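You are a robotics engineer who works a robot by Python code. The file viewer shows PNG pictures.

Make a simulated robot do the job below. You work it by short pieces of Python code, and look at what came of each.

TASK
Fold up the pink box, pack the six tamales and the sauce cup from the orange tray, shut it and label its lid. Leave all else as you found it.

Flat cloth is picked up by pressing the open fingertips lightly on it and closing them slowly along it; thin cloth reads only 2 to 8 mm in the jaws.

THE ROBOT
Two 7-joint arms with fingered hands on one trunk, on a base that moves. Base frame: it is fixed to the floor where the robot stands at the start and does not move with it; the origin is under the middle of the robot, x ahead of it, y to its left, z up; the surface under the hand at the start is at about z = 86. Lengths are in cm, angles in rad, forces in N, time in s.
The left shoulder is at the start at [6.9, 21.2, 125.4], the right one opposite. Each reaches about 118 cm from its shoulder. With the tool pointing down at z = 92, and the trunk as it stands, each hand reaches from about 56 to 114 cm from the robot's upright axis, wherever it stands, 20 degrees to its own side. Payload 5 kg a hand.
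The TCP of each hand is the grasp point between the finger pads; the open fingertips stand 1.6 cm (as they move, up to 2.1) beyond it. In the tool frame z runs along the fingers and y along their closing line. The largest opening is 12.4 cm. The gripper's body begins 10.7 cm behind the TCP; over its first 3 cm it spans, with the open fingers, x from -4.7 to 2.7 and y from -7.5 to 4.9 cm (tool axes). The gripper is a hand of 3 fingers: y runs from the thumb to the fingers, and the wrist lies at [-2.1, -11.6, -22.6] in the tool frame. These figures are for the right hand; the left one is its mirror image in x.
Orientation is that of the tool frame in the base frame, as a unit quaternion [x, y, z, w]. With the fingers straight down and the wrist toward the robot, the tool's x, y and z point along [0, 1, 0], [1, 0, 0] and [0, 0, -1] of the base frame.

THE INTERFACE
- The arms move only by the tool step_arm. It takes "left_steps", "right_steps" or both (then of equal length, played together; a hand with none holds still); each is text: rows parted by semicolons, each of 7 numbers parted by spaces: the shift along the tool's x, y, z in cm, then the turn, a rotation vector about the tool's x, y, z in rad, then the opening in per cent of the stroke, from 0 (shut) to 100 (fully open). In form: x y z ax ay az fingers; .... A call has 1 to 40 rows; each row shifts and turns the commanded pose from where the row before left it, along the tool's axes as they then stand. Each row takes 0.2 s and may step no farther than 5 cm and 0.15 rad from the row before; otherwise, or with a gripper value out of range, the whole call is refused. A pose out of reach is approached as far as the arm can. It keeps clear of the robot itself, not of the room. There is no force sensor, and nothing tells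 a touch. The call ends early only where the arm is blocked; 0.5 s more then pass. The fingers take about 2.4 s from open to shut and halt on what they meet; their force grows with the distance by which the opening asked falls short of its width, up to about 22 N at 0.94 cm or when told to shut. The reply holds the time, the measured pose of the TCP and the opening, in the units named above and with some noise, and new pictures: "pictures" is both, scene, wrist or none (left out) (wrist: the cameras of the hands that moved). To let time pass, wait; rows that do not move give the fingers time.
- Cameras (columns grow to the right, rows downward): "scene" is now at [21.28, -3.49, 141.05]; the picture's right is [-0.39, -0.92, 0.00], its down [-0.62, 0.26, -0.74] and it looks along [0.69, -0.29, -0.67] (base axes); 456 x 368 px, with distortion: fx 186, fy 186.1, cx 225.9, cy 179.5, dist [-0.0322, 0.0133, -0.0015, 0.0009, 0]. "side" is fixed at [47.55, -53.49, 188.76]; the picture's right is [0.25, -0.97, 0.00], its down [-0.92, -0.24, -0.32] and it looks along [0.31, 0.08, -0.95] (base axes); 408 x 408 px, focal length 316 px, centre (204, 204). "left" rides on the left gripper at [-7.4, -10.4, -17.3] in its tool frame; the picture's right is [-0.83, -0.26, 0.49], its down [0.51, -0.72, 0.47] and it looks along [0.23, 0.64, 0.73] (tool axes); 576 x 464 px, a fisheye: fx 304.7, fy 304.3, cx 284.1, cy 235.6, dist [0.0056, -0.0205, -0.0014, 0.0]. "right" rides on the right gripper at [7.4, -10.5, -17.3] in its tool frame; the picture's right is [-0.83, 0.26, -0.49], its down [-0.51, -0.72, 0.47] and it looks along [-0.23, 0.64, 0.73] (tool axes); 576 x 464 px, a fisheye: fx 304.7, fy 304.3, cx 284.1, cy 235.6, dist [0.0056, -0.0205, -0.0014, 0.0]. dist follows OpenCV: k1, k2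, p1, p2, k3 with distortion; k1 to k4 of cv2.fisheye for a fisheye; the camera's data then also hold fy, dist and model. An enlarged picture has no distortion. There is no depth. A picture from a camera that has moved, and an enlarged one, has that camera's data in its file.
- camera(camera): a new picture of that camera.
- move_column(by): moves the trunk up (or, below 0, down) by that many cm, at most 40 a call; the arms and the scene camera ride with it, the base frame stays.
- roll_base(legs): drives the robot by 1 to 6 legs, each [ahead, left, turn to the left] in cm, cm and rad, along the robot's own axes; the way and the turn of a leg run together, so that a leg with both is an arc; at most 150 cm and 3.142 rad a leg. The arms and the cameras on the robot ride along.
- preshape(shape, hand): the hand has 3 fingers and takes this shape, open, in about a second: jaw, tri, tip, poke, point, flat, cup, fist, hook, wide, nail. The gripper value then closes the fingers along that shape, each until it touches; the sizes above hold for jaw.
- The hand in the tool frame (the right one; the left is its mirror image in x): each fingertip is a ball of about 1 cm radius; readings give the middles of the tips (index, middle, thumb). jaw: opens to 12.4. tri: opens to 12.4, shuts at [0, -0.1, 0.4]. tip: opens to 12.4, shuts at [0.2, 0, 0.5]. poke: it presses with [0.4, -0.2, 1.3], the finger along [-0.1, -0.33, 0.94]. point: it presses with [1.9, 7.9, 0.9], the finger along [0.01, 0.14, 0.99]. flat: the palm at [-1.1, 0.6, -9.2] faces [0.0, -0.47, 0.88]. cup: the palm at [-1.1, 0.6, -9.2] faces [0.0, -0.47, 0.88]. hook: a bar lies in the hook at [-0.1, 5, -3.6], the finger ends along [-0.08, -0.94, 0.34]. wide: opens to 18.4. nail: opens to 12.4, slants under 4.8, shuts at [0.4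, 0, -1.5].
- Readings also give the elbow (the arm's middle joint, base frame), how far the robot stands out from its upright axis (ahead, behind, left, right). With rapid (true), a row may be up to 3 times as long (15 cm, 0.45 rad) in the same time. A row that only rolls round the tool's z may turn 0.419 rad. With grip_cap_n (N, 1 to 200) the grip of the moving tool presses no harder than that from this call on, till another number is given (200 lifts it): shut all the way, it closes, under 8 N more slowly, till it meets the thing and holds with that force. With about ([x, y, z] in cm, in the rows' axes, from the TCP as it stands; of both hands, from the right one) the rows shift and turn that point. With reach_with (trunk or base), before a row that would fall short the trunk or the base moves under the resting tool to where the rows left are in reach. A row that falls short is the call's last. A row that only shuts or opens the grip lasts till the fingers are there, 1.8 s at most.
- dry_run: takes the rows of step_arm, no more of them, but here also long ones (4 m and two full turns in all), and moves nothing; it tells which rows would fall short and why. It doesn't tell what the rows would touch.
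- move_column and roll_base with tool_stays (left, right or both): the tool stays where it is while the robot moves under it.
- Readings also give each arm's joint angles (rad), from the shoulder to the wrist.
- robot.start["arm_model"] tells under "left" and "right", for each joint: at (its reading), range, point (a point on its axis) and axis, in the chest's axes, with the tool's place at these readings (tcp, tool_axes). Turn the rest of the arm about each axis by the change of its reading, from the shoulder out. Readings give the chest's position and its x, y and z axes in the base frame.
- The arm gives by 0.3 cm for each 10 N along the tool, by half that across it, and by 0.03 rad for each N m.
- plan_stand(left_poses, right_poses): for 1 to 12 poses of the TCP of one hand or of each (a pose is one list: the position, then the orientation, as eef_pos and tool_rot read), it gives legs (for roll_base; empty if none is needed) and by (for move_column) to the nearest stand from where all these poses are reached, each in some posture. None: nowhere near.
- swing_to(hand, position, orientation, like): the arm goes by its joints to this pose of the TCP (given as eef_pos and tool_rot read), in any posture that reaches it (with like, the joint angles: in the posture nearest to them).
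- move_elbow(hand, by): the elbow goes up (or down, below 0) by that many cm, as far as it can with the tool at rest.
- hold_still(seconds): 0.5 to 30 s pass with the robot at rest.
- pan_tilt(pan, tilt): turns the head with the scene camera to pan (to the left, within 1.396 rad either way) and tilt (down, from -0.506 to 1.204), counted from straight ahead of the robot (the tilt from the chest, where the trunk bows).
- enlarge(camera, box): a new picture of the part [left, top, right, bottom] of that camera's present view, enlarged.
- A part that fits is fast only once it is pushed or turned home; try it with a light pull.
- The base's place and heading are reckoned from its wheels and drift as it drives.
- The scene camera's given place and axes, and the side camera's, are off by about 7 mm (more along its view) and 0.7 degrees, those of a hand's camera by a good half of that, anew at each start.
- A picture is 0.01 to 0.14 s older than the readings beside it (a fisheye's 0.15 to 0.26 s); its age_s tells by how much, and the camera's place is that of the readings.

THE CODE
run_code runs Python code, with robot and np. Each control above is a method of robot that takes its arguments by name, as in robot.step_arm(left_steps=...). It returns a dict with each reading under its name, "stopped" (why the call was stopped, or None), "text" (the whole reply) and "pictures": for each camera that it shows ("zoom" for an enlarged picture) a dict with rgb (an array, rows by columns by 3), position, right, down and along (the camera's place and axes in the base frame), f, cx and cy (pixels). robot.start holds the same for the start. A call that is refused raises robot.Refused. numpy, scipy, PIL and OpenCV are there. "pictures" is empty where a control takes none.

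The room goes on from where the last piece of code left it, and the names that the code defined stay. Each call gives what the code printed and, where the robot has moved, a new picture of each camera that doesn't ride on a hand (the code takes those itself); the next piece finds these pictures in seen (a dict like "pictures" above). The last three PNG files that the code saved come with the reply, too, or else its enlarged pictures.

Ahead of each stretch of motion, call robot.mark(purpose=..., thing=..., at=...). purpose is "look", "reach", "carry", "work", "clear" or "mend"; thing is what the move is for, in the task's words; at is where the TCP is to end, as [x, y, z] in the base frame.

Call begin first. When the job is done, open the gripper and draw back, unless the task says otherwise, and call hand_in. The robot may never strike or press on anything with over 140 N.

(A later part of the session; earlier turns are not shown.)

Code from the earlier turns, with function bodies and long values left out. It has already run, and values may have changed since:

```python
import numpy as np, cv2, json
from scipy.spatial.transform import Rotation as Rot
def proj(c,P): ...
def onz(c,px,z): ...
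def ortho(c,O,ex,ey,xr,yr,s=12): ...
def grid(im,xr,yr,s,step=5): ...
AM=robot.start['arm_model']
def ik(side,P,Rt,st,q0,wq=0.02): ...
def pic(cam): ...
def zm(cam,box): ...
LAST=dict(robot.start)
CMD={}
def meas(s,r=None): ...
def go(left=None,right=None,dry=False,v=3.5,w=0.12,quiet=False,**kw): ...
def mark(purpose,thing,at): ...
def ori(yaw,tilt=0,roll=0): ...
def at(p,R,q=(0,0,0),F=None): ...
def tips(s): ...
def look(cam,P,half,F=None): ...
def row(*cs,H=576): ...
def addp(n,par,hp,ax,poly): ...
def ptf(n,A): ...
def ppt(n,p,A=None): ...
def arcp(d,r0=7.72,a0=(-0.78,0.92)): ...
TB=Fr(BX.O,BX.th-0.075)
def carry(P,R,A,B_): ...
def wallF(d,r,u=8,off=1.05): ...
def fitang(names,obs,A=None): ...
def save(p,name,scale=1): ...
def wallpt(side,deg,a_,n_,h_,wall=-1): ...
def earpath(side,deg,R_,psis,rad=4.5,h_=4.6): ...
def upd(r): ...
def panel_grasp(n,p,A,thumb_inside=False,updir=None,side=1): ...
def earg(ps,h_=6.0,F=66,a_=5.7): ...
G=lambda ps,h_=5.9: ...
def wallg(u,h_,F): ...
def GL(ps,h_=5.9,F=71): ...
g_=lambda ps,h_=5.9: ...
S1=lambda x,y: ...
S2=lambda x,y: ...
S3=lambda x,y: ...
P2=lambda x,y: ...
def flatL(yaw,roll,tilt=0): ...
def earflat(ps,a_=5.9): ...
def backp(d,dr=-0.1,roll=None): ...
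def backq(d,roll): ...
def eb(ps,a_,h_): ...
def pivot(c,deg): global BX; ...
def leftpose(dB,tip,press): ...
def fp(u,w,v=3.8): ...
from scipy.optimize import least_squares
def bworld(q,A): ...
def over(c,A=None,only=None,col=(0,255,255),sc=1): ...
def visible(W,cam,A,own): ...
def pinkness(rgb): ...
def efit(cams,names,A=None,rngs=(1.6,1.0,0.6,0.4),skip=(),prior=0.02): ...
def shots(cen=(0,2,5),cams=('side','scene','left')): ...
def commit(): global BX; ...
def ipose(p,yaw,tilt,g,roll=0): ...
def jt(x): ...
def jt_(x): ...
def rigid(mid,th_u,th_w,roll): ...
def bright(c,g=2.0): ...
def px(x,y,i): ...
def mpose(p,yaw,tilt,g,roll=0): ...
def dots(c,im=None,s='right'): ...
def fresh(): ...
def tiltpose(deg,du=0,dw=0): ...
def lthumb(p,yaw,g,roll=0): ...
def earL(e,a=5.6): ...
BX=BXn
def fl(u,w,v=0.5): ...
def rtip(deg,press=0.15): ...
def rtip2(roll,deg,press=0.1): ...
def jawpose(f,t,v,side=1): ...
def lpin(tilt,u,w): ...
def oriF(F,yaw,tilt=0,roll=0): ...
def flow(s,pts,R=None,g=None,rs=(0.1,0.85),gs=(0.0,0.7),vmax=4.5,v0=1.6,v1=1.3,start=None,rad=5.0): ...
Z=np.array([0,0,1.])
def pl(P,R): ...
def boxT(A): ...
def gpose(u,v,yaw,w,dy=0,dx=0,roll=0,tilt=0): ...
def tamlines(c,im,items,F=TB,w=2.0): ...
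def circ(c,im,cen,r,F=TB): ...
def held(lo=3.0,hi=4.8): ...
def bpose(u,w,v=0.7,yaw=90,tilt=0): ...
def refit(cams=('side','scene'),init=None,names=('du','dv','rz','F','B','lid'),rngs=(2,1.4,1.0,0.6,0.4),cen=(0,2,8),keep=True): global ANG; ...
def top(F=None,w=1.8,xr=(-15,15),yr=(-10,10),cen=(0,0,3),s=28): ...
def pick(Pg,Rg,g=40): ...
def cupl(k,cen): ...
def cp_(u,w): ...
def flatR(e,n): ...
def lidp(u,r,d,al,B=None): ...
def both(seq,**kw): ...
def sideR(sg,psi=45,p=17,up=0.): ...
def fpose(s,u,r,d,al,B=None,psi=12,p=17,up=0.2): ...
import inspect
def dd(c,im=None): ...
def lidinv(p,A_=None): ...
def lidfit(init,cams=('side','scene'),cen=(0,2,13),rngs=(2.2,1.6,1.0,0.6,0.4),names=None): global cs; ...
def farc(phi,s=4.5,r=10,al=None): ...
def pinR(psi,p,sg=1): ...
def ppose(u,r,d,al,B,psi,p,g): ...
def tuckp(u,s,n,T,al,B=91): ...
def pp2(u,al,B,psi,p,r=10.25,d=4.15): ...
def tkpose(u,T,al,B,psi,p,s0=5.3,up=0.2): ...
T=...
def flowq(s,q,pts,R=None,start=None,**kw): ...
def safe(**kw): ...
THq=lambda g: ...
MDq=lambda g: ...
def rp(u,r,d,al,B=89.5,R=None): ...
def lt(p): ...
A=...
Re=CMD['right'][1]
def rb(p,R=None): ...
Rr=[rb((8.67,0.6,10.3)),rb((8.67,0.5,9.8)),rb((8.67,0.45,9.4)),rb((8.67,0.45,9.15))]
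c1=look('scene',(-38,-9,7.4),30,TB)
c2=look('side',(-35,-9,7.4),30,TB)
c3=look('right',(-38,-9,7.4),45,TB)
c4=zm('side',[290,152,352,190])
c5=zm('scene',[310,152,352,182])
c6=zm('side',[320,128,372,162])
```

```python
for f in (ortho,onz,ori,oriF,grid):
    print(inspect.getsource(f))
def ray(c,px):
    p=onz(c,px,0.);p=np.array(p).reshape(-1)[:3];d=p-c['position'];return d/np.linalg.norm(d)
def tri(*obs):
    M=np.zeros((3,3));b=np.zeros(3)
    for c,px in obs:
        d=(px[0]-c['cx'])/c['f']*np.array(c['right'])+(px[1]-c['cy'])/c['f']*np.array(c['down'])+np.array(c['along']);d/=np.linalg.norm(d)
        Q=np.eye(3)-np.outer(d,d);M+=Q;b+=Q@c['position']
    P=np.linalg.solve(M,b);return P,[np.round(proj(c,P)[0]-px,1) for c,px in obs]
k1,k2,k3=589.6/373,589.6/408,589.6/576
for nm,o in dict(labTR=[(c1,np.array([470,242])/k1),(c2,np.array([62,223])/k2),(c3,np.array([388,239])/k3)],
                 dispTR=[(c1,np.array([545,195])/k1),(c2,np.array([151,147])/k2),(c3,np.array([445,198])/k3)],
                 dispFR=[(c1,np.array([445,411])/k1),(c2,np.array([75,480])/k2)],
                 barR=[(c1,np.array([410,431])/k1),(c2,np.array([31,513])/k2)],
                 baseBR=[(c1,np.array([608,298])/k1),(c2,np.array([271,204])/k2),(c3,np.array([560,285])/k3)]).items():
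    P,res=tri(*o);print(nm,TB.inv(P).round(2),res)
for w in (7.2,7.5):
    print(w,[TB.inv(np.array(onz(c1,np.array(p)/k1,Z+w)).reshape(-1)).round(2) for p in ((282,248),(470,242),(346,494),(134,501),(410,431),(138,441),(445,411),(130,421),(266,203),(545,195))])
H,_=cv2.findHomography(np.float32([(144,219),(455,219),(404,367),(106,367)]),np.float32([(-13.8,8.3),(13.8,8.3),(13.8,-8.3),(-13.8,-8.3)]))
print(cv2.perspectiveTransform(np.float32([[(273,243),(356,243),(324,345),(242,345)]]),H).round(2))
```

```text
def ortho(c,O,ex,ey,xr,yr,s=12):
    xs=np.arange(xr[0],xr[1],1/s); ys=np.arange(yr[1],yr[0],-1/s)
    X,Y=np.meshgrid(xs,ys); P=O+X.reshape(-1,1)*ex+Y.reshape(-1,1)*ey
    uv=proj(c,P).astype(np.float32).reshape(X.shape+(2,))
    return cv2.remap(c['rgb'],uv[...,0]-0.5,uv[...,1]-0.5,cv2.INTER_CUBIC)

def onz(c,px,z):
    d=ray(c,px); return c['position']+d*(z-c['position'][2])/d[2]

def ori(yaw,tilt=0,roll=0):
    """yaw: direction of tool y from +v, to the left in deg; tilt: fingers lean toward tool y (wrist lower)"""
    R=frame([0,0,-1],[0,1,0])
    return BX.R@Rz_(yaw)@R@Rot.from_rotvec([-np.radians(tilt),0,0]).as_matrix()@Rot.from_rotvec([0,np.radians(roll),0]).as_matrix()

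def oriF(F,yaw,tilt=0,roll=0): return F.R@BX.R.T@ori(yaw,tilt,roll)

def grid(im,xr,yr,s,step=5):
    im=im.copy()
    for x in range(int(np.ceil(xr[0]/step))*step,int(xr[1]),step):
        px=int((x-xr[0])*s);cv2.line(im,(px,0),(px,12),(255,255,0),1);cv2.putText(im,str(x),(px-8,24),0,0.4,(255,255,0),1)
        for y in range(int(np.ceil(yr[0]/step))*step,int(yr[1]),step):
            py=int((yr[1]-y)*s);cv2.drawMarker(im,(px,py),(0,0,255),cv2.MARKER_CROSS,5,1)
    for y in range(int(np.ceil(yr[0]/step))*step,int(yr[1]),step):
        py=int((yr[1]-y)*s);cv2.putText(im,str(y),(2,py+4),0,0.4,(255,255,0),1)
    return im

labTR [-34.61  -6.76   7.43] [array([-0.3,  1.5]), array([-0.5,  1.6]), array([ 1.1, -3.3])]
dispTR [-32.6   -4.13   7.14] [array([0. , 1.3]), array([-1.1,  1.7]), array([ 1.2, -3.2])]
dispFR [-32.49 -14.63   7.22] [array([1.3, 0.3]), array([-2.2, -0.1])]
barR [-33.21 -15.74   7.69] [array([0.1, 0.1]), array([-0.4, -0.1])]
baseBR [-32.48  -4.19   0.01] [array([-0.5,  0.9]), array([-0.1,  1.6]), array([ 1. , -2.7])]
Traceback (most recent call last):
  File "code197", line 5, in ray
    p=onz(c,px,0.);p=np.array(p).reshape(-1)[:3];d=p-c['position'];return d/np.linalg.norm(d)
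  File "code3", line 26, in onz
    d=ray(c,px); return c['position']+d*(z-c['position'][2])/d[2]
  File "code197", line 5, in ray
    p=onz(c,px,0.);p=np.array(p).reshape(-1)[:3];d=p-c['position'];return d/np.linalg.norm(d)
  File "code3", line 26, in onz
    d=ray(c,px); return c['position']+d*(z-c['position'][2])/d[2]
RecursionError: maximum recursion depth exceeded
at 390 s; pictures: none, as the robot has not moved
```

```python
def ray(c,px):
    x=np.array([(px[0]-c['cx'])/c['f'],(px[1]-c['cy'])/c['f']]);M=np.array([c['right'],c['down'],c['along']])
    if c.get('dist') is not None:
        x=least_squares(lambda y:proj(c,c['position']+50*(np.r_[y,1]@M))[0]-np.array(px),x).x
    d=np.r_[x,1]@M;return d/np.linalg.norm(d)
for w in (7.3,7.6):
    print(w,[TB.inv(onz(c1,np.array(p)/k1,Z+w)).round(2).tolist() for p in ((282,248),(470,242),(346,494),(134,501),(410,431),(138,441),(445,411),(130,421),(266,203),(545,195))])
H,_=cv2.findHomography(np.float32([(144,219),(455,219),(404,367),(106,367)]),np.float32([(-13.8,8.3),(13.8,8.3),(13.8,-8.3),(-13.8,-8.3)]))
print(cv2.perspectiveTransform(np.float32([[(273,243),(356,243),(324,345),(242,345)]]),H).round(2))
print(TB.O,TB.th,BX.O,BX.th)
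for s in ('left','right'):
    print(s,TB.inv(meas(s)[0]),TB.inv(LAST[s+'_elbow']))
cp=np.array(LAST['chest position']);ca=np.array(LAST['chest axes']);print('L shoulder',TB.inv(cp+ca.T@np.array([2,21.17,0])),TB.inv(cp+ca@np.array([2,21.17,0])))
save(row(look('scene',(-34,-15,7.4),8,TB),look('side',(-33,-15,7.4),12,TB),H=700),'a.png')
save(pic('scene'),'b.png',3)
```

```text
7.3 [[-115.16, 63.53, -77.82], [-96.33, 63.41, -77.82], [-96.32, 35.0, -77.82], [-115.1, 35.16, -77.82], [-93.25, 41.33, -77.82], [-117.99, 41.41, -77.82], [-90.86, 43.36, -77.82], [-119.87, 43.61, -77.82], [-119.58, 69.57, -77.82], [-90.91, 69.3, -77.82]]
7.6 [[-114.91, 63.28, -77.52], [-96.11, 63.17, -77.52], [-96.1, 34.81, -77.52], [-114.85, 34.97, -77.52], [-93.04, 41.13, -77.52], [-117.74, 41.21, -77.52], [-90.66, 43.15, -77.52], [-119.61, 43.41, -77.52], [-119.32, 69.31, -77.52], [-90.7, 69.04, -77.52]]
[[[-1.72  5.7 ]
  [ 5.69  5.7 ]
  [ 5.74 -5.74]
  [-1.8  -5.74]]]
[ 68.36 -22.03  86.12] 0.21678748246828783 [ 65.45 -35.77  86.12] 0.19610506962518134
left [ 17.59 -27.39  16.74] [-43.75 -58.59  14.  ]
right [ 22.56 -12.8   10.93] [ 71.9  -47.66  41.09]
L shoulder [-14.04 -67.86  50.32] [-10.66 -57.34  52.07]
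at 390 s; pictures: a.png, b.png
```

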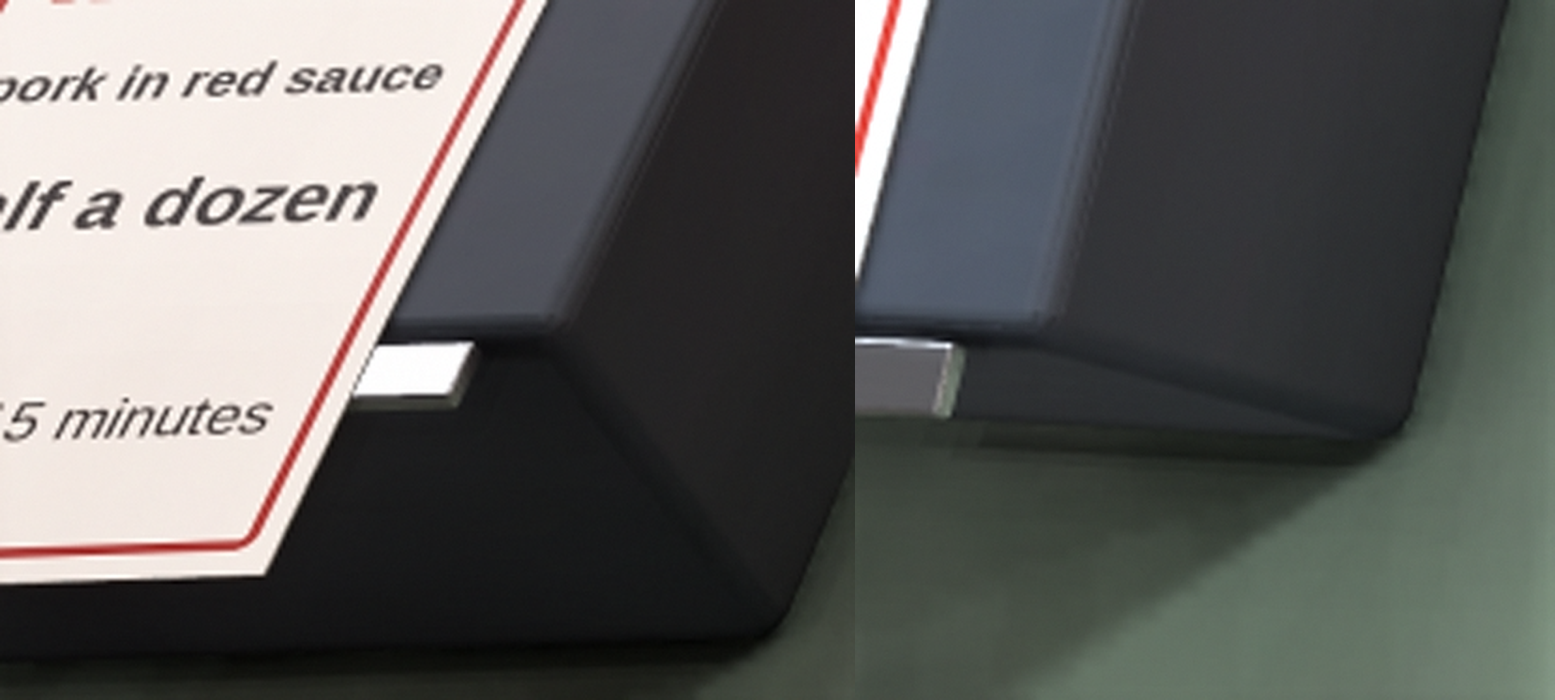

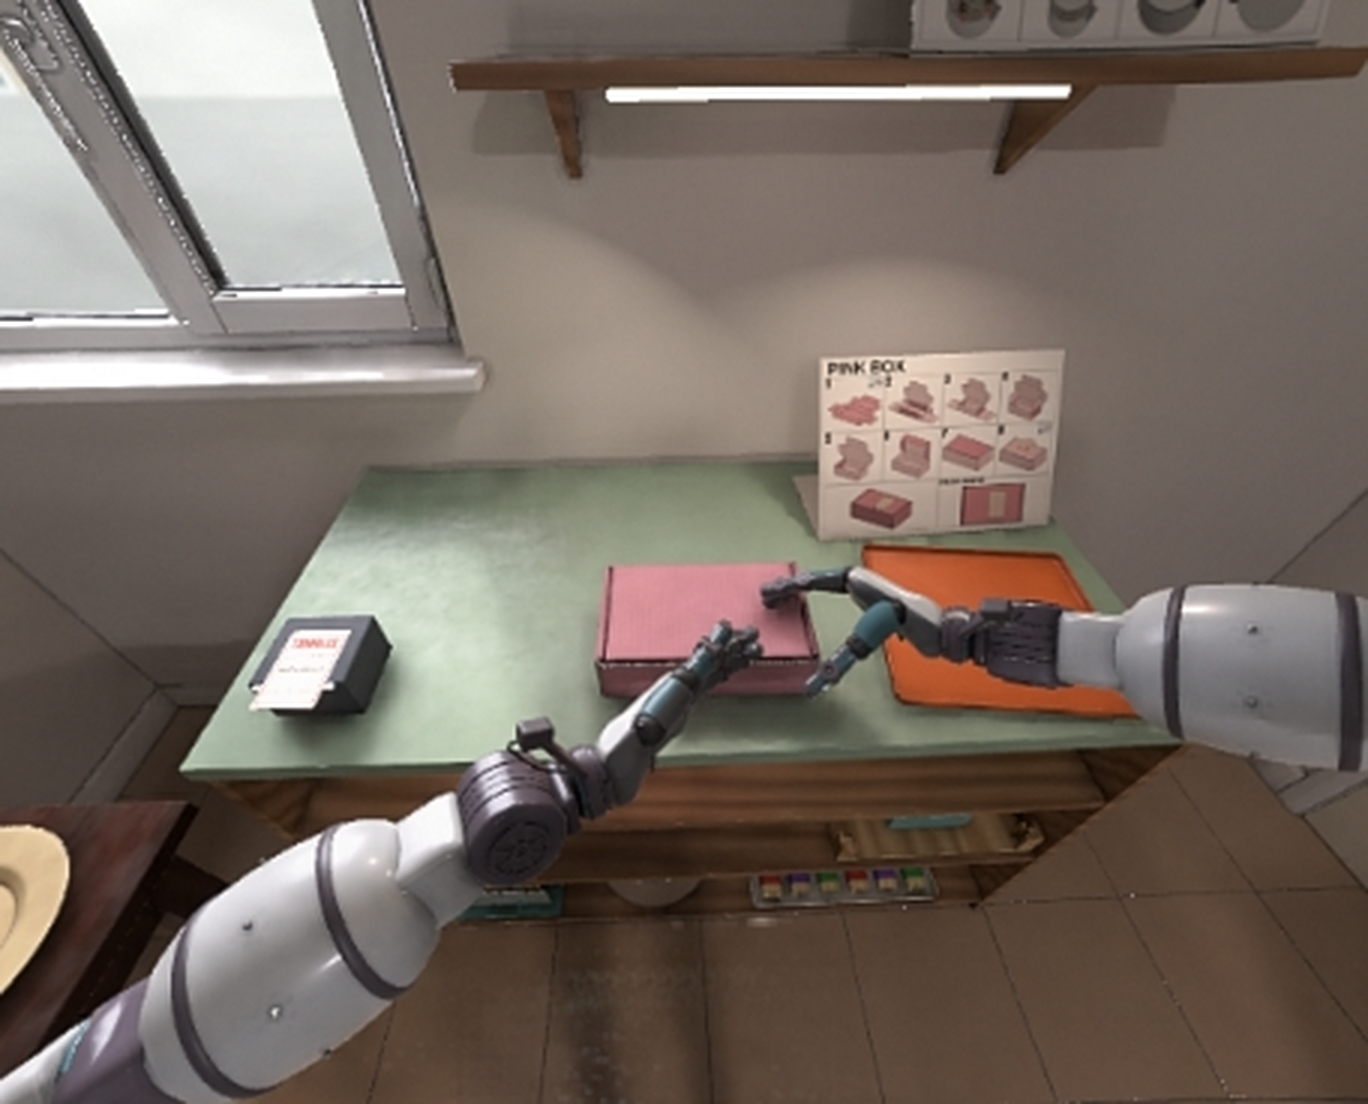

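```python
for w in (7.3,7.6):
    print(w,[TB.inv(onz(c1,np.array(p)/k1,86.12+w)).round(2).tolist()[:2] for p in ((282,248),(470,242),(346,494),(134,501),(410,431),(138,441),(445,411),(130,421),(266,203),(545,195))])
t1=zm('scene',[0,240,110,350]);t2=zm('side',[0,250,110,360]);t3=look('right',(-50,-35,-8),110,TB)
save(row(bright(t1,1.8),bright(t2,1.8),bright(t3,1.8),H=600),'a.png');print(t1['rgb'].shape,t2['rgb'].shape,t3['rgb'].shape)
```

```text
7.3 [[-42.37, -6.49], [-34.74, -6.54], [-34.74, -18.05], [-42.35, -17.99], [-33.49, -15.49], [-43.52, -15.45], [-32.53, -14.66], [-44.28, -14.56], [-44.17, -4.04], [-32.54, -4.15]]
7.6 [[-42.12, -6.73], [-34.53, -6.78], [-34.52, -18.24], [-42.1, -18.17], [-33.29, -15.68], [-43.26, -15.65], [-32.32, -14.87], [-44.02, -14.76], [-43.9, -4.3], [-32.34, -4.41]]
(373, 456, 3) (408, 408, 3) (576, 576, 3)
at 390 s; pictures: a.png
```

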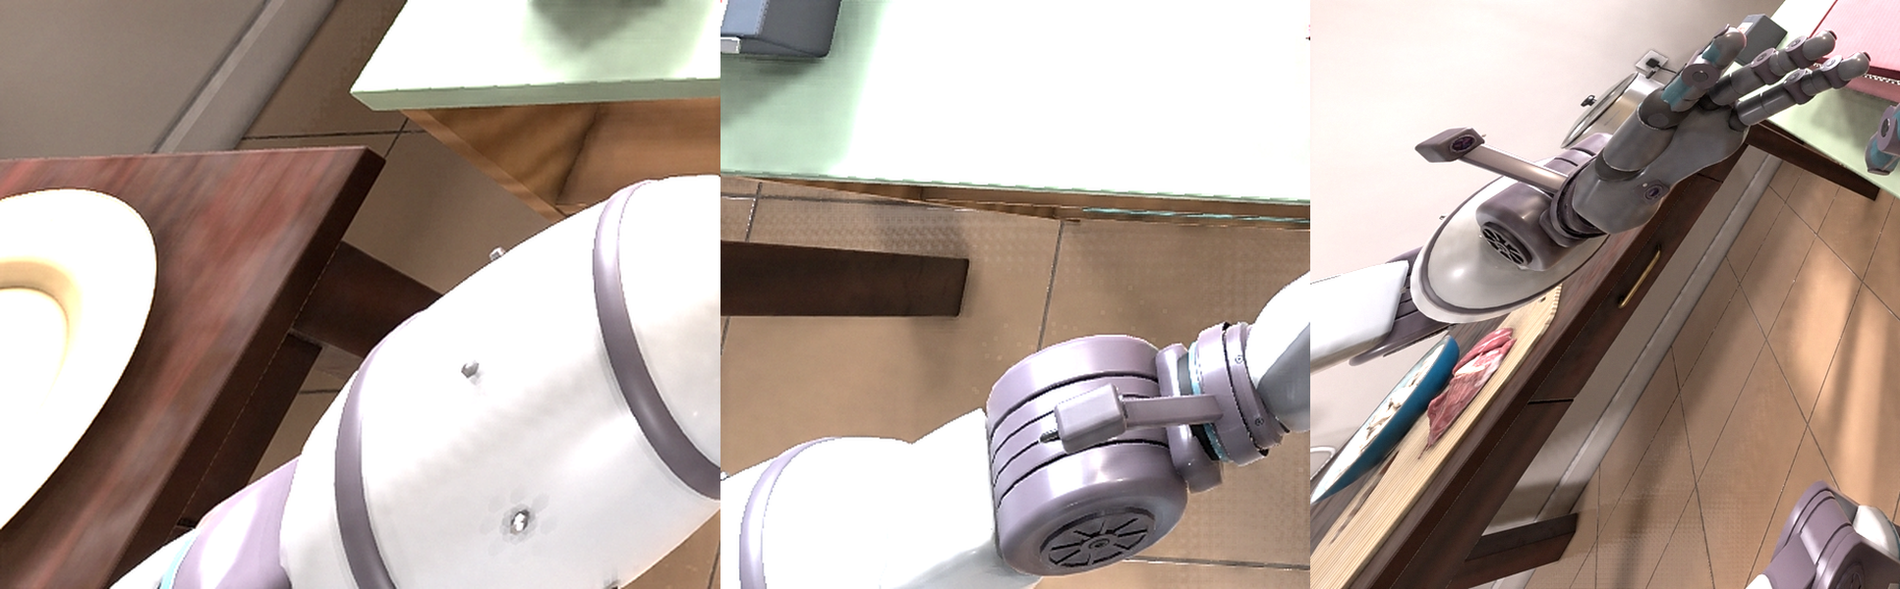

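```python
k1_,k2_=589.6/373,589.6/408
print('foot',[TB.inv(onz(t2,np.array(p)/k2_,0)).round(1) for p in ((967-721,260),(962-721,315))])
for z in (70,75,80,86): print(z,[TB.inv(onz(t1,np.array(p)/k1_,z)).round(1) for p in ((365,147),(85,589),(157,260))])
def labR(F,yaw,p,flip=False,roll=0):
    a,b=np.radians([yaw,p]);z=np.array([-np.sin(a)*np.cos(b),np.cos(a)*np.cos(b),-np.sin(b)]);y=np.array([0,0,1.]);y-=z*z[2];y/=np.linalg.norm(y)
    if flip:y=-y
    return F.R@np.column_stack([np.cross(y,z),y,z])
def chain(s,q,st=None):
    st=st or LAST;m=AM[s];pts=np.array(m['point'],float);ax=np.array(m['axis'],float)
    for i in range(7):
        Rr_=Rot.from_rotvec(ax[i]*(q[i]-m['at'][i])).as_matrix();pts[i+1:]=(pts[i+1:]-pts[i])@Rr_.T+pts[i];ax[i+1:]=ax[i+1:]@Rr_.T
    return pts@np.array(st['chest axes'])+np.array(st['chest position'])
print(TB.inv(chain('left',LAST['left_joint angles'])[3]),TB.inv(LAST['left_elbow']))
for flip in (False,True):
  for yaw,p in ((0,5),(0,20),(20,10),(-20,10)):
    q=np.array(LAST['left_joint angles']);R=labR(TB,yaw,p,flip);Pg=TB.p((-38.5,-16.9,7.4))
    pre=Pg-6*R[:,2]
    for P,R_,g,_ in flow('left',[TB.p((-5,-30,16)),pre,Pg],R): q,e=ik('left',P,R_,LAST,q)
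    ch=chain('left',q);print(flip,yaw,p,q.round(2),round(e,2),'elbow',TB.inv(ch[3]).round(0),'wrist',TB.inv(ch[5]).round(0))
    R2=labR(BX,yaw,p+18,flip);st=(Pg,R,0)
    for P,R_,g,_ in flow('left',[TB.p((-36,-22,16)),BX.p((2,-8,16)),BX.p((2,-4.3,11.8))],R2,start=st): q,e=ik('left',P,R_,LAST,q)
    ch=chain('left',q);print('     box',q.round(2),round(e,2),'elbow',TB.inv(ch[3]).round(0),'wrist',TB.inv(ch[5]).round(0))
```

```text
foot [array([-62.9, -25.2, -86.1]), array([-62.3, -30.7, -86.1])]
70 [array([-63.4, -18.6, -16.1]), array([-64.4, -45.2, -16.1]), array([-74.1, -26.4, -16.1])]
75 [array([-59.1, -20.7, -11.1]), array([-60. , -45.8, -11.1]), array([-69.2, -28.1, -11.1])]
80 [array([-54.8, -22.9,  -6.1]), array([-55.7, -46.3,  -6.1]), array([-64.2, -29.8,  -6.1])]
86 [array([-49.6, -25.5,  -0.1]), array([-50.4, -47. ,  -0.1]), array([-58.3, -31.9,  -0.1])]
[-43.84 -58.84  13.83] [-43.75 -58.59  14.  ]
False 0 5 [-0.23  0.52  0.08  1.74  0.49  0.79  0.04] 0.0 elbow [-38. -83.  11.] wrist [-41. -40.  -2.]
     box [ 0.29  0.25 -0.94  1.94  1.66  0.9  -1.66] 0.0 elbow [-23. -62.   4.] wrist [ 12. -35.  10.]
False 0 20 [-0.29  0.45  0.23  1.91  0.26  0.39  0.25] 0.0 elbow [-35. -85.  11.] wrist [-41. -42.   4.]
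     box [ 0.36  0.25 -0.96  2.05 -1.03 -1.05  1.14] 0.0 elbow [-24. -58.   4.] wrist [ 12. -35.  17.]
False 20 10 [-0.24  0.5  -0.03  1.88  1.05  0.79 -0.69] 0.0 elbow [-36. -83.  11.] wrist [-32. -40.  -0.]
     box [ 0.29  0.05 -0.96  1.84  1.62  1.24 -1.83] 0.0 elbow [-14. -61.   3.] wrist [ 21. -35.  12.]
False -20 10 [ 0.08  0.03  0.73  1.65  2.17 -1.16 -1.76] 0.0 elbow [-18. -70.   3.] wrist [-49. -39.  -0.]
     box [ 0.32  0.4  -0.87  2.03 -1.15 -0.55  1.41] 0.0 elbow [-31. -60.   6.] wrist [  4. -33.  12.]
True 0 5 [ 0.03 -0.03  0.56  2.22  0.49 -1.35  2.63] 0.0 elbow [-14. -72.   3.] wrist [-36. -38.  21.]
     box [ 0.16 -0.4  -0.4   2.12 -0.43 -1.65  3.  ] 7.14 elbow [  6. -65.   7.] wrist [ 10. -27.  30.]
True 0 20 [ 0.17 -0.01  0.54  2.23  0.31 -1.71  2.68] 0.0 elbow [-16. -65.   2.] wrist [-36. -34.  26.]
     box [ 0.33 -0.4  -0.37  2.04 -0.42 -1.99  3.  ] 8.08 elbow [  5. -57.   8.] wrist [ 11. -22.  34.]
True 20 10 [ 0.13 -0.21  0.49  2.27  0.03 -1.39  2.88] 0.0 elbow [ -6. -67.   3.] wrist [-30. -35.  23.]
     box [ 0.2  -0.4  -0.36  2.14 -0.51 -1.78  3.  ] 16.44 elbow [  6. -63.   7.] wrist [  9. -26.  32.]
True -20 10 [-0.01  0.27  0.52  2.13  0.83 -1.45  2.53] 0.0 elbow [-28. -74.   5.] wrist [-43. -37.  23.]
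     box [ 0.29 -0.35 -0.43  2.07 -0.28 -1.85  3.  ] 0.01 elbow [  3. -59.   6.] wrist [ 11. -24.  33.]
at 390 s; pictures: none, as the robot has not moved
```

```python
LAB=TB.p((-38.5,-16.8,7.38));Rg=labR(TB,-3,5);Pg=LAB-Rg@np.array([0,0,0.45])
mark('reach','label',Pg)
r=upd(robot.preshape(shape='jaw',hand='left'));CMD['left'][2]=100
pre=Pg-5.0*Rg[:,2]
L=flow('left',[TB.p((2,-32,18)),TB.p((-34,-31,11)),pre],Rg,g=27,rs=(0.03,0.85),gs=(0.05,0.75),vmax=4.5,rad=8)
for P,R,g,_ in L[::2]+L[-1:]:
    print(TB.inv(P).round(0),'wrist',TB.inv(P+R@[2.1,-11.6,-22.6]).round(0),'cam',TB.inv(P+R@[-7.4,-10.5,-17.3]).round(0),'thumb',TB.inv(P+R@THq(g)).round(0),'fing',TB.inv(P+R@[0,1+.062*g,0.5]).round(0),round(g))
Rw=pinR(92,42)
P0,R0,_=CMD['right'];m0=BX.inv(P0+R0@MDq(100))
Rr=[(P0+[0,0,0.8],R0,100,1),(P0+[0,0,2.0],R0,100,1)]
Rr+=flow('right',[at(np.array([10,4.4,14.0]),Rw,MDq(0))],Rw,g=0,start=Rr[-1][:3],rs=(0,1),gs=(0,0.9),vmax=1.3,v0=1.2,v1=1.0)
print(len(L),len(Rr),np.array([BX.inv(P+R@MDq(g)) for P,R,g,_ in Rr]).round(1))
r=go(left=L,right=Rr,dry=True)
```

```text
[ 16. -28.  17.] wrist [ -9. -35.  16.] cam [ -4. -33.  26.] thumb [ 14. -35.  19.] fing [ 17. -21.  15.] 100
[ 11. -29.  17.] wrist [-13. -38.  18.] cam [ -7. -36.  27.] thumb [ 11. -36.  19.] fing [ 12. -23.  16.] 94
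[  7. -31.  18.] wrist [-16. -42.  20.] cam [-10. -40.  28.] thumb [  7. -37.  18.] fing [  7. -24.  17.] 86
[  2. -31.  18.] wrist [-19. -45.  21.] cam [-12. -44.  28.] thumb [  3. -37.  17.] fing [  2. -26.  18.] 78
[ -3. -32.  17.] wrist [-21. -49.  20.] cam [-13. -48.  27.] thumb [ -1. -37.  16.] fing [ -3. -27.  18.] 70
[ -7. -32.  16.] wrist [-23. -51.  19.] cam [-14. -50.  25.] thumb [ -6. -36.  14.] fing [ -8. -27.  18.] 62
[-12. -32.  15.] wrist [-25. -54.  17.] cam [-15. -52.  21.] thumb [-10. -35.  12.] fing [-13. -28.  18.] 55
[-17. -31.  14.] wrist [-26. -55.  14.] cam [-16. -53.  17.] thumb [-15. -34.  11.] fing [-17. -29.  17.] 47
[-21. -31.  13.] wrist [-29. -56.  10.] cam [-18. -53.  13.] thumb [-20. -33.  10.] fing [-22. -29.  16.] 39
[-26. -31.  13.] wrist [-31. -55.   7.] cam [-21. -52.   8.] thumb [-25. -32.  10.] fing [-26. -30.  15.] 31
[-30. -31.  12.] wrist [-34. -55.   3.] cam [-24. -50.   4.] thumb [-30. -31.   9.] fing [-30. -30.  14.] 27
[-35. -29.  10.] wrist [-38. -53.   1.] cam [-28. -48.   1.] thumb [-35. -29.   8.] fing [-35. -28.  13.] 27
[-37. -25.   9.] wrist [-40. -49.  -1.] cam [-31. -44.   0.] thumb [-37. -25.   6.] fing [-37. -25.  12.] 27
[-39. -22.   8.] wrist [-42. -46.  -2.] cam [-32. -41.  -1.] thumb [-39. -22.   5.] fing [-39. -21.  10.] 27
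[-39. -22.   8.] wrist [-42. -46.  -2.] cam [-32. -41.  -1.] thumb [-39. -22.   5.] fing [-39. -21.  10.] 27
27 11 [[ 8.7  0.4 10. ]
 [ 8.7  0.4 11.2]
 [ 8.9  0.8 11.4]
 [ 9.1  1.2 11.7]
 [ 9.3  1.6 12.1]
 [ 9.5  2.  12.4]
 [ 9.7  2.3 12.7]
 [ 9.9  2.7 13. ]
 [10.   3.  13.4]
 [10.   3.4 13.7]
 [10.   4.4 14. ]]
27 rows: every row is in reach
left fingertips at the last pose, as now bent (base frame): [[39.4, 10.5, 101.5], [39.2, 12.9, 102.0], [38.5, 9.8, 87.9]]
right fingertips at the last pose, as now bent (base frame): [[77.2, -41.8, 102.0], [77.6, -43.3, 100.0], [63.5, -45.7, 101.5]]
at 391 s; pictures: scene, side
```

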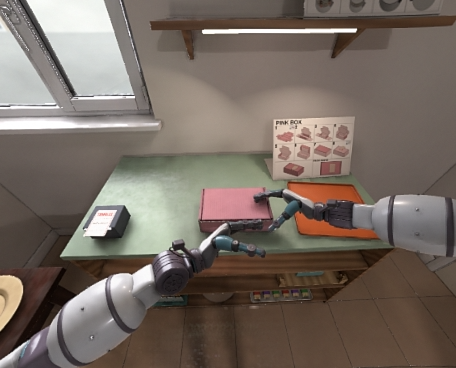

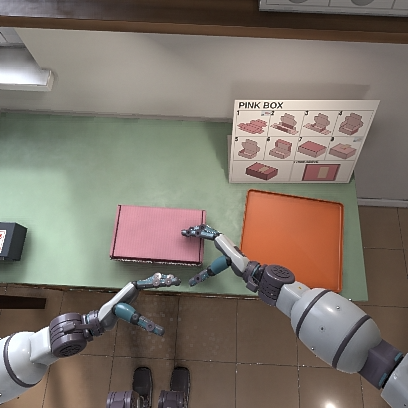

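```python
L=flow('left',[TB.p((2,-27.5,17.5)),TB.p((-35,-27.5,11)),pre],Rg,g=27,rs=(0.0,0.92),gs=(0.05,0.75),vmax=4.5,rad=8)
for P,R,g,_ in L[::4]+L[-1:]:
    print(TB.inv(P).round(0),'wrist',TB.inv(P+R@[2.1,-11.6,-22.6]).round(0),'cam',TB.inv(P+R@[-7.4,-10.5,-17.3]).round(0),'thumb',TB.inv(P+R@THq(g)).round(0),round(g))
mark('reach','label',Pg)
safe(left=L,right=Rr)
save(row(bright(look('side',(0,0,8),60),1.2),bright(look('scene',(0,-2,8),50),1.4),H=800),'a.png')
cl=pic('left');c1=look('scene',(-38.5,-15,7.4),26,TB);cz=look('left',(-38.5,-17.5,7.4),70,TB)
def labov(c,F,cen,R=None):
    im=c['rgb'].copy();q=np.array([[-3.8,-5.75,0],[3.8,-5.75,0],[3.8,5.75,0],[-3.8,5.75,0]])
    W=F.p(cen)+q@(F.R if R is None else R).T;W=np.vstack([np.linspace(W[i],W[(i+1)%4],6) for i in range(4)])
    cv2.polylines(im,[np.round((proj(c,W)-.5)*8).astype(np.int32)],True,(0,255,255),1,cv2.LINE_AA,3);return im
save(row(labov(cl,TB,(-38.53,-12.3,7.38)),bright(dict(rgb=labov(cz,TB,(-38.53,-12.3,7.38))),1.5),dots(c1,labov(c1,TB,(-38.53,-12.3,7.38)),'left'),H=600),'b.png')
```

```text
[ 15. -27.  17.] wrist [ -9. -35.  17.] cam [ -3. -33.  26.] thumb [ 15. -34.  19.] 100
[  5. -27.  17.] wrist [-17. -40.  20.] cam [-10. -38.  28.] thumb [  6. -34.  17.] 84
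[ -5. -27.  16.] wrist [-23. -46.  20.] cam [-14. -45.  26.] thumb [ -3. -32.  15.] 66
[-15. -28.  15.] wrist [-26. -50.  15.] cam [-16. -48.  19.] thumb [-14. -30.  12.] 48
[-25. -28.  13.] wrist [-31. -52.   8.] cam [-21. -49.  10.] thumb [-24. -28.  10.] 30
[-35. -27.  11.] wrist [-38. -50.   2.] cam [-29. -45.   2.] thumb [-35. -27.   8.] 27
[-39. -22.   8.] wrist [-42. -46.  -2.] cam [-32. -41.  -1.] thumb [-39. -22.   5.] 27
24 rows: every row is in reach
left fingertips at the last pose, as now bent (base frame): [[39.5, 10.4, 101.5], [39.2, 12.8, 102.0], [38.5, 9.8, 87.9]]
right fingertips at the last pose, as now bent (base frame): [[77.2, -41.8, 102.0], [77.6, -43.3, 100.0], [63.5, -45.7, 101.5]]
left tcp [-51.31 -17.35   8.21] err [-0.08  0.14  0.36] rot [-0.008, 0.006, -0.006] w 3.33 elbow [-37.02 -80.74   7.48] q [-0.27  0.24  0.39  1.8  -0.14  0.78  0.6 ]
right tcp [ 9.27  3.42 15.39] err [-0.07  0.04 -0.13] rot [-0.003, 0.005, 0.005] w 0.02 elbow [ 56.59 -32.81  51.24] q [ 1.88  1.11 -2.22  1.95  0.28 -0.11  2.27]
at 396 s; pictures: scene, side, a.png, b.png
```

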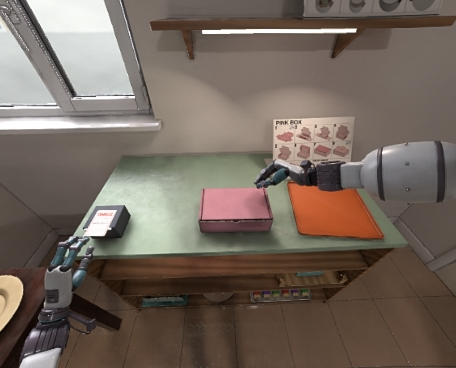

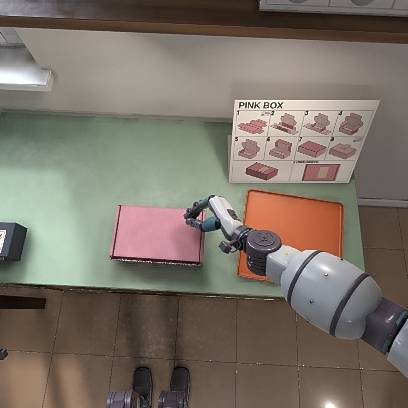

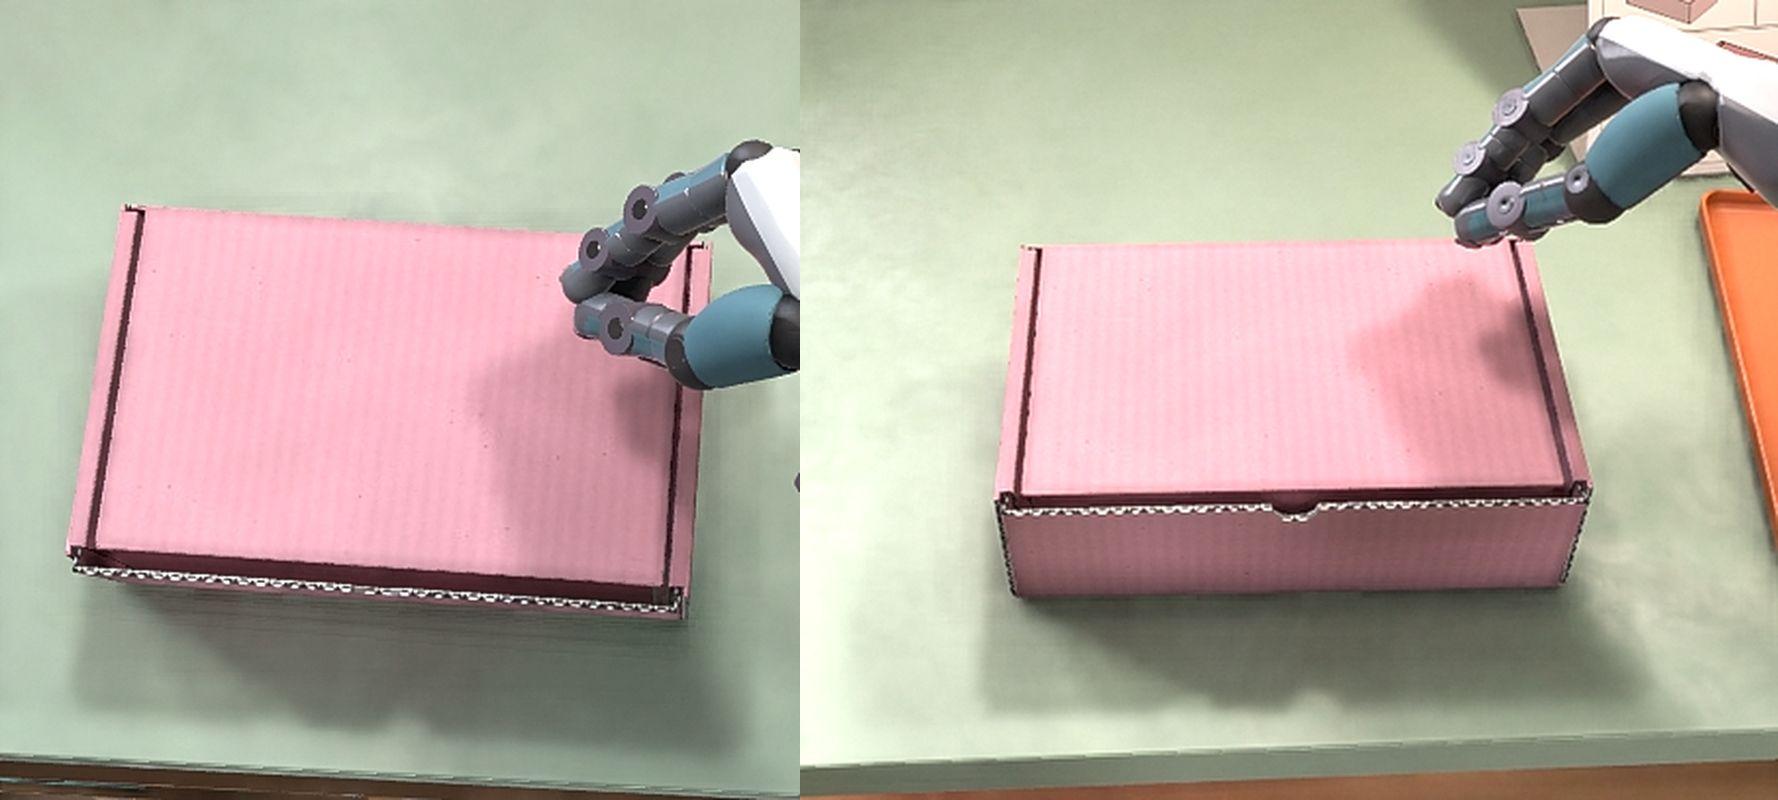

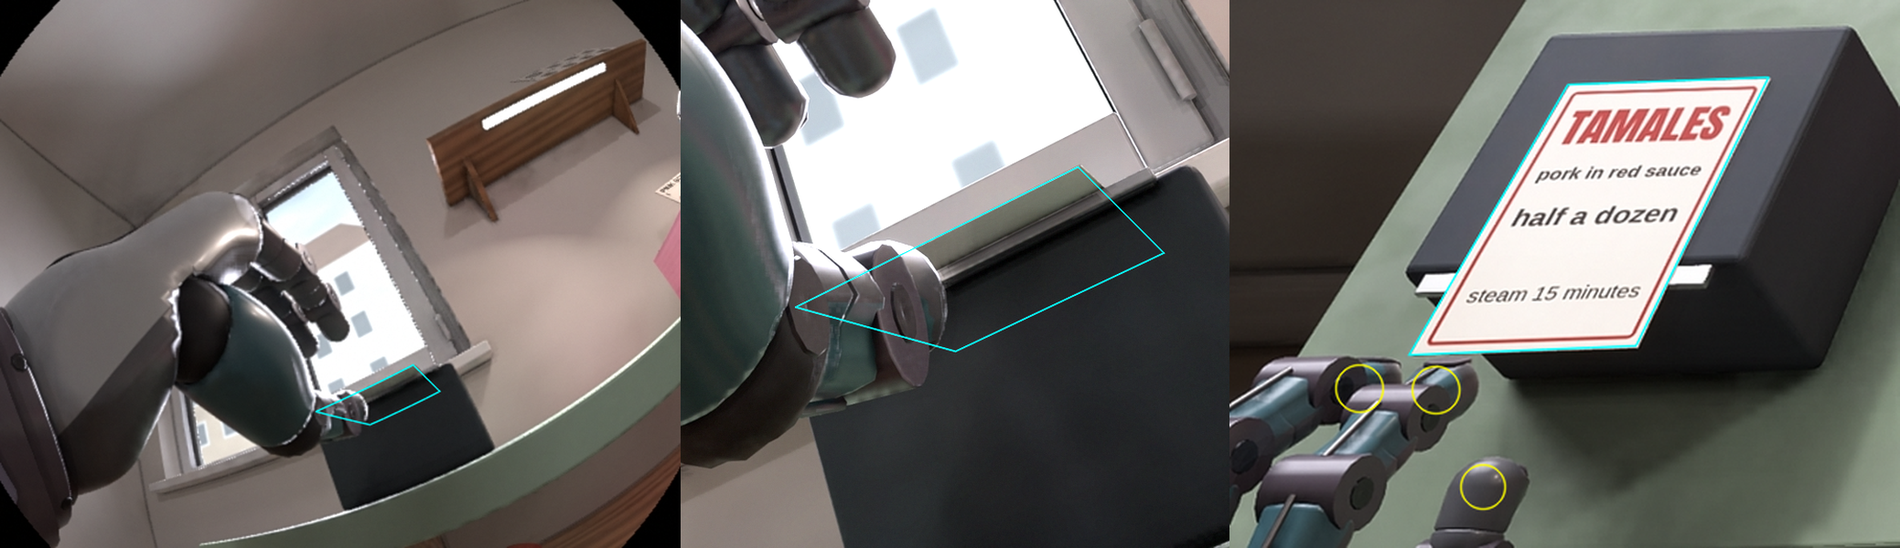

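```python
Pg2=Pg+np.array([0,0,-0.1])
go(left=flow('left',[Pg2],Rg,g=14,gs=(0,1),vmax=1.6,v0=1.4,v1=0.8)+[(None,None,0,1)],grip_cap_n=16)
print([TB.inv(p).round(2) for p in tips('left')],LAST['left_fingertips'])
c1=look('scene',(-38.5,-15,7.4),26,TB);cz=look('left',(-38.5,-17.5,7.4),90,TB)
save(row(bright(dict(rgb=labov(cz,TB,(-38.53,-12.3,7.38))),1.5),dots(c1,labov(c1,TB,(-38.53,-12.3,7.38)),'left'),H=750),'b.png')
```

```text
left tcp [-51.06 -12.31   7.61] err [0.01 0.2  0.29] rot [-0.006, 0.006, -0.0] w 0.0 elbow [-37.46 -76.09   6.01] q [-0.17  0.25  0.34  1.73 -0.15  0.75  0.59]
[array([-37.66, -16.56,   8.31]), array([-40.  , -16.36,   8.37]), array([-38.47, -16.75,   6.61])] [[-0.82, 0.75, 0.46], [1.53, 0.8, 0.53], [-0.03, -0.97, 0.39]]
at 398 s; pictures: scene, side, b.png
```

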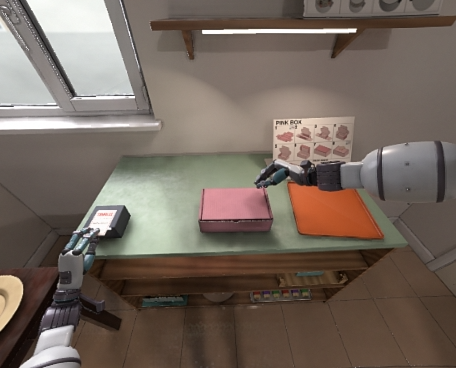

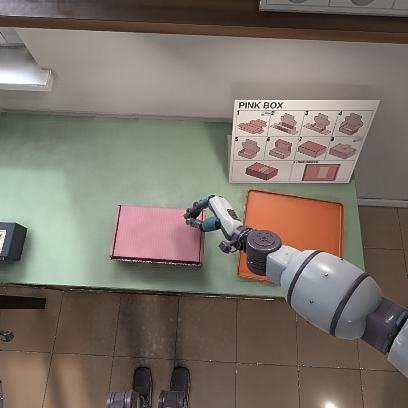

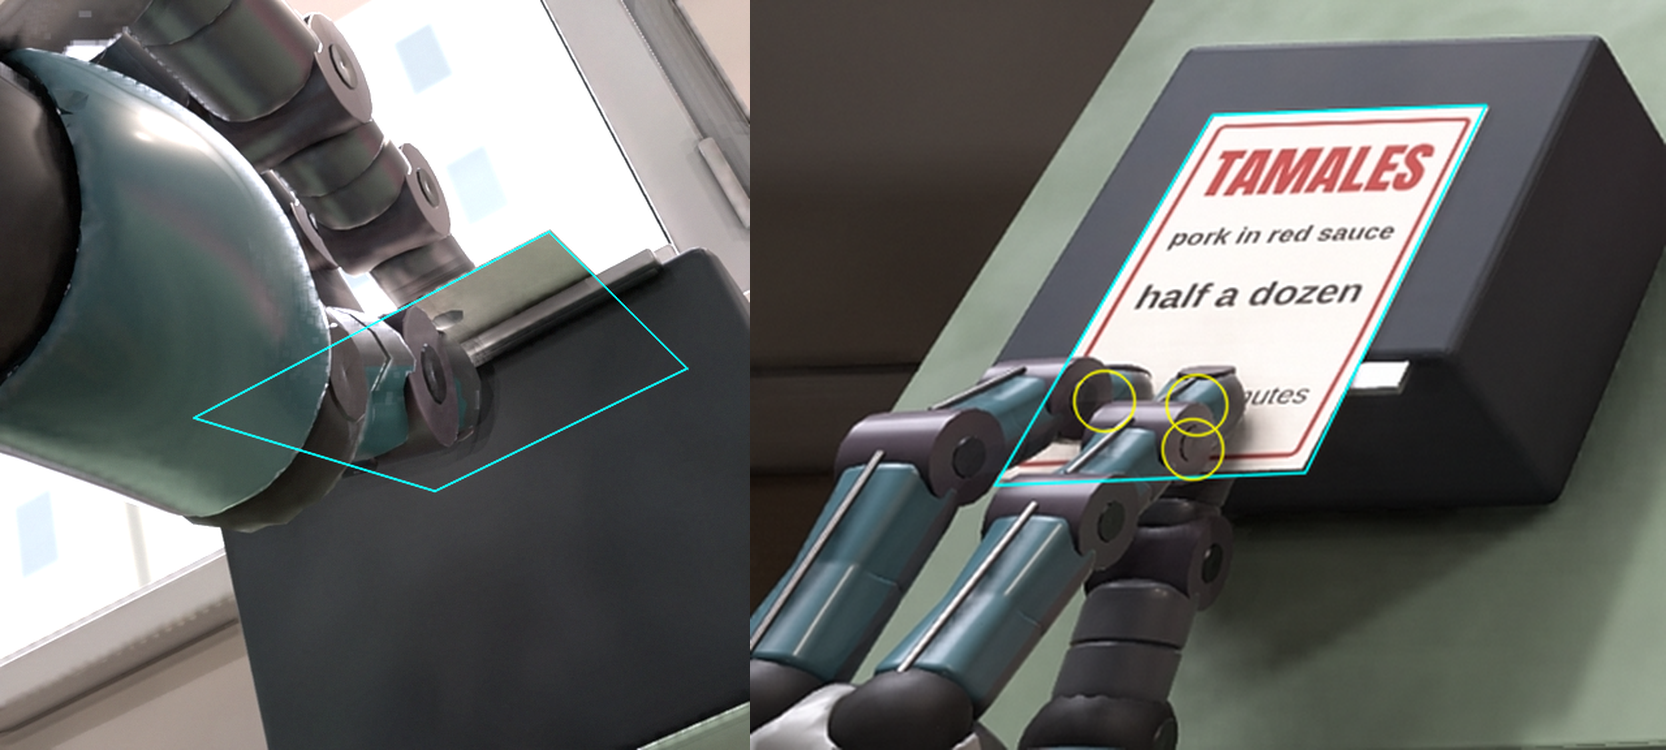

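```python
P0=CMD['left'][0].copy()
mark('carry','label',BX.p((2,-4.5,12)))
go(left=[(P0+TB.R@np.array(d),Rg,0,1) for d in ((0,-0.2,0.4),(0,-0.55,0.9),(0,-1.1,1.5),(0,-1.8,2.2))])
print([TB.inv(p).round(2) for p in tips('left')],LAST['left_fingertips'])
c1=look('scene',(-38.5,-15,7.4),26,TB);cz=look('left',(-38.5,-17.5,8.4),90,TB);c2=look('side',(-35,-12,7.4),30,TB)
save(row(bright(dict(rgb=labov(cz,TB,(-38.53,-14.1,9.6))),1.5),labov(c1,TB,(-38.53,-12.3,7.38)),labov(c2,TB,(-38.53,-12.3,7.38)),H=600),'b.png')
```

```text
left tcp [-51.01 -14.3    9.67] err [0.03 0.01 0.15] rot [-0.002, 0.004, -0.003] w 0.0 elbow [-37.41 -78.15   6.5 ] q [-0.22  0.25  0.36  1.8  -0.14  0.73  0.6 ]
[array([-37.56, -18.56,  10.16]), array([-40.07, -18.41,  10.32]), array([-38.33, -18.81,   8.78])] [[-0.91, 0.54, 0.48], [1.61, 0.69, 0.48], [-0.16, -0.87, 0.31]]
at 400 s; pictures: scene, side, b.png
```

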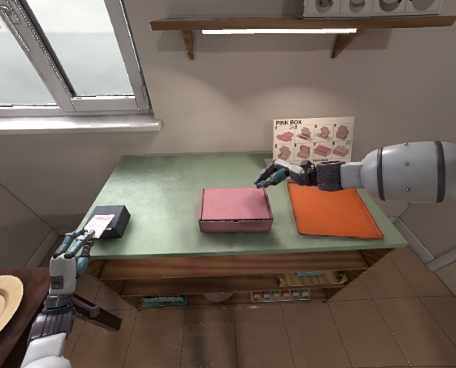

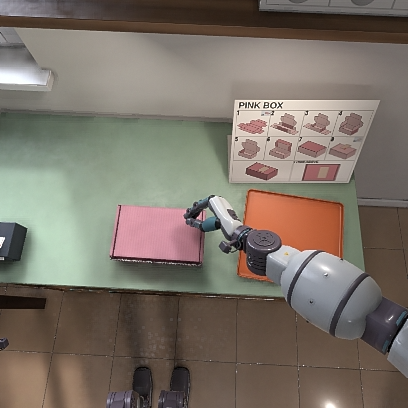

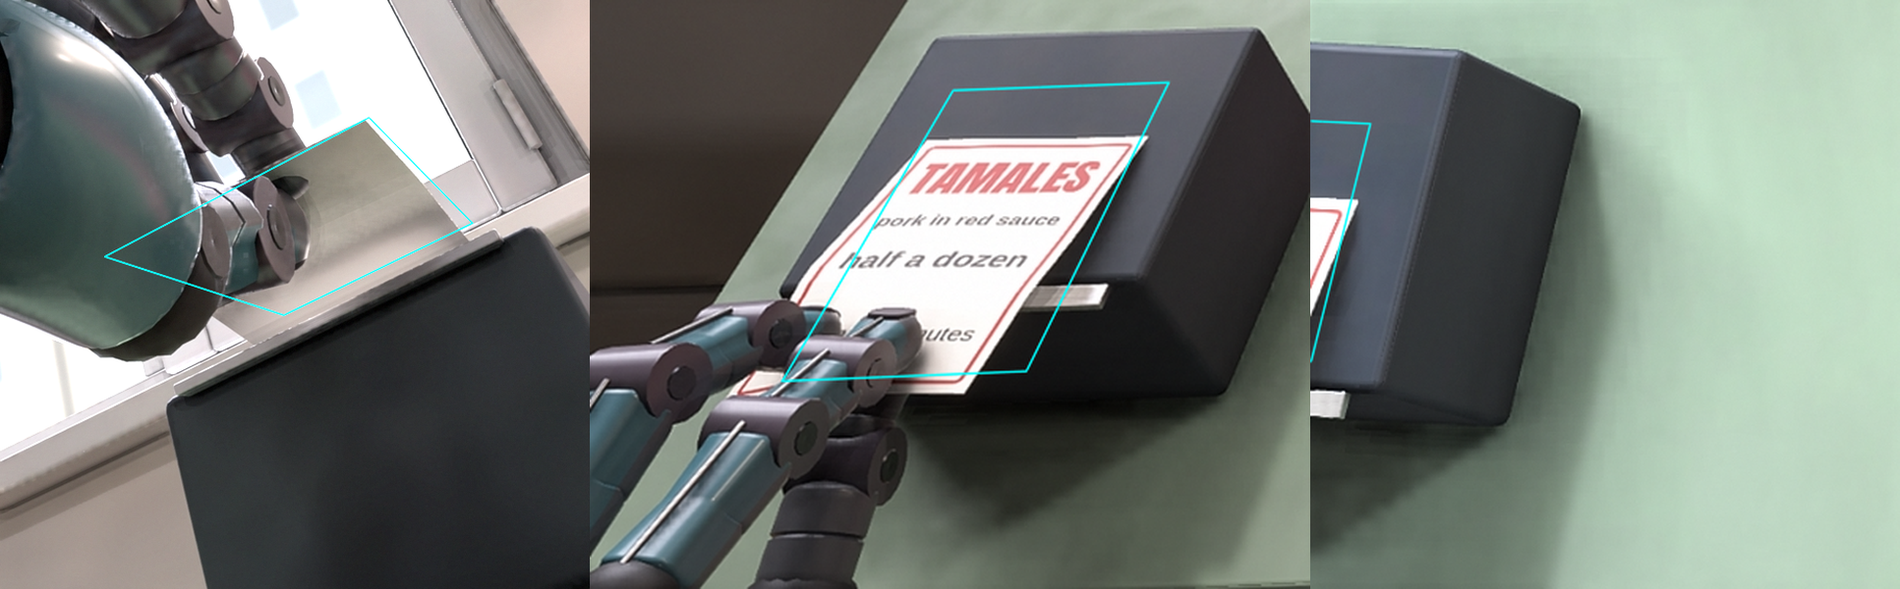

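```python
Rb=labR(BX,-3,10)
tgt=BX.p((2,-4.4,18.5))
L=flow('left',[TB.p((-38.3,-22,17.5)),TB.p((-8,-16,19.5)),tgt],Rb,rs=(0.2,0.9),vmax=4.0,v0=1.3,v1=1.2,rad=6)
safe(left=L)
print([BX.inv(p).round(2) for p in tips('left')],LAST['left_fingertips'])
c1=look('scene',(2,0,15),36);c2=look('side',(2,0,15),40);c3=look('left',(2,0,15),110);c4=look('right',(2,0,15),130)
save(row(c1,c2,H=800),'a.png');save(row(bright(c3,1.3),bright(c4,1.3),H=800),'b.png')
```

```text
18 rows: every row is in reach
left fingertips at the last pose, as now bent (base frame): [[62.3, -39.5, 105.2], [61.9, -37.0, 105.3], [61.7, -38.7, 103.8]]
left tcp [ 2.07 -4.41 18.64] err [ 0.07 -0.01  0.14] rot [-0.003, 0.002, -0.002] w 0.0 elbow [-33.16 -58.09   3.4 ] q [ 0.24  0.21 -0.85  1.96  1.34  0.75 -1.45]
[array([ 3.01, -3.89, 19.09]), array([ 0.5 , -3.8 , 19.32]), array([ 2.23, -4.27, 17.73])] [[-0.91, 0.54, 0.48], [1.6, 0.76, 0.39], [-0.16, -0.87, 0.31]]
at 407 s; pictures: scene, side, a.png, b.png
```

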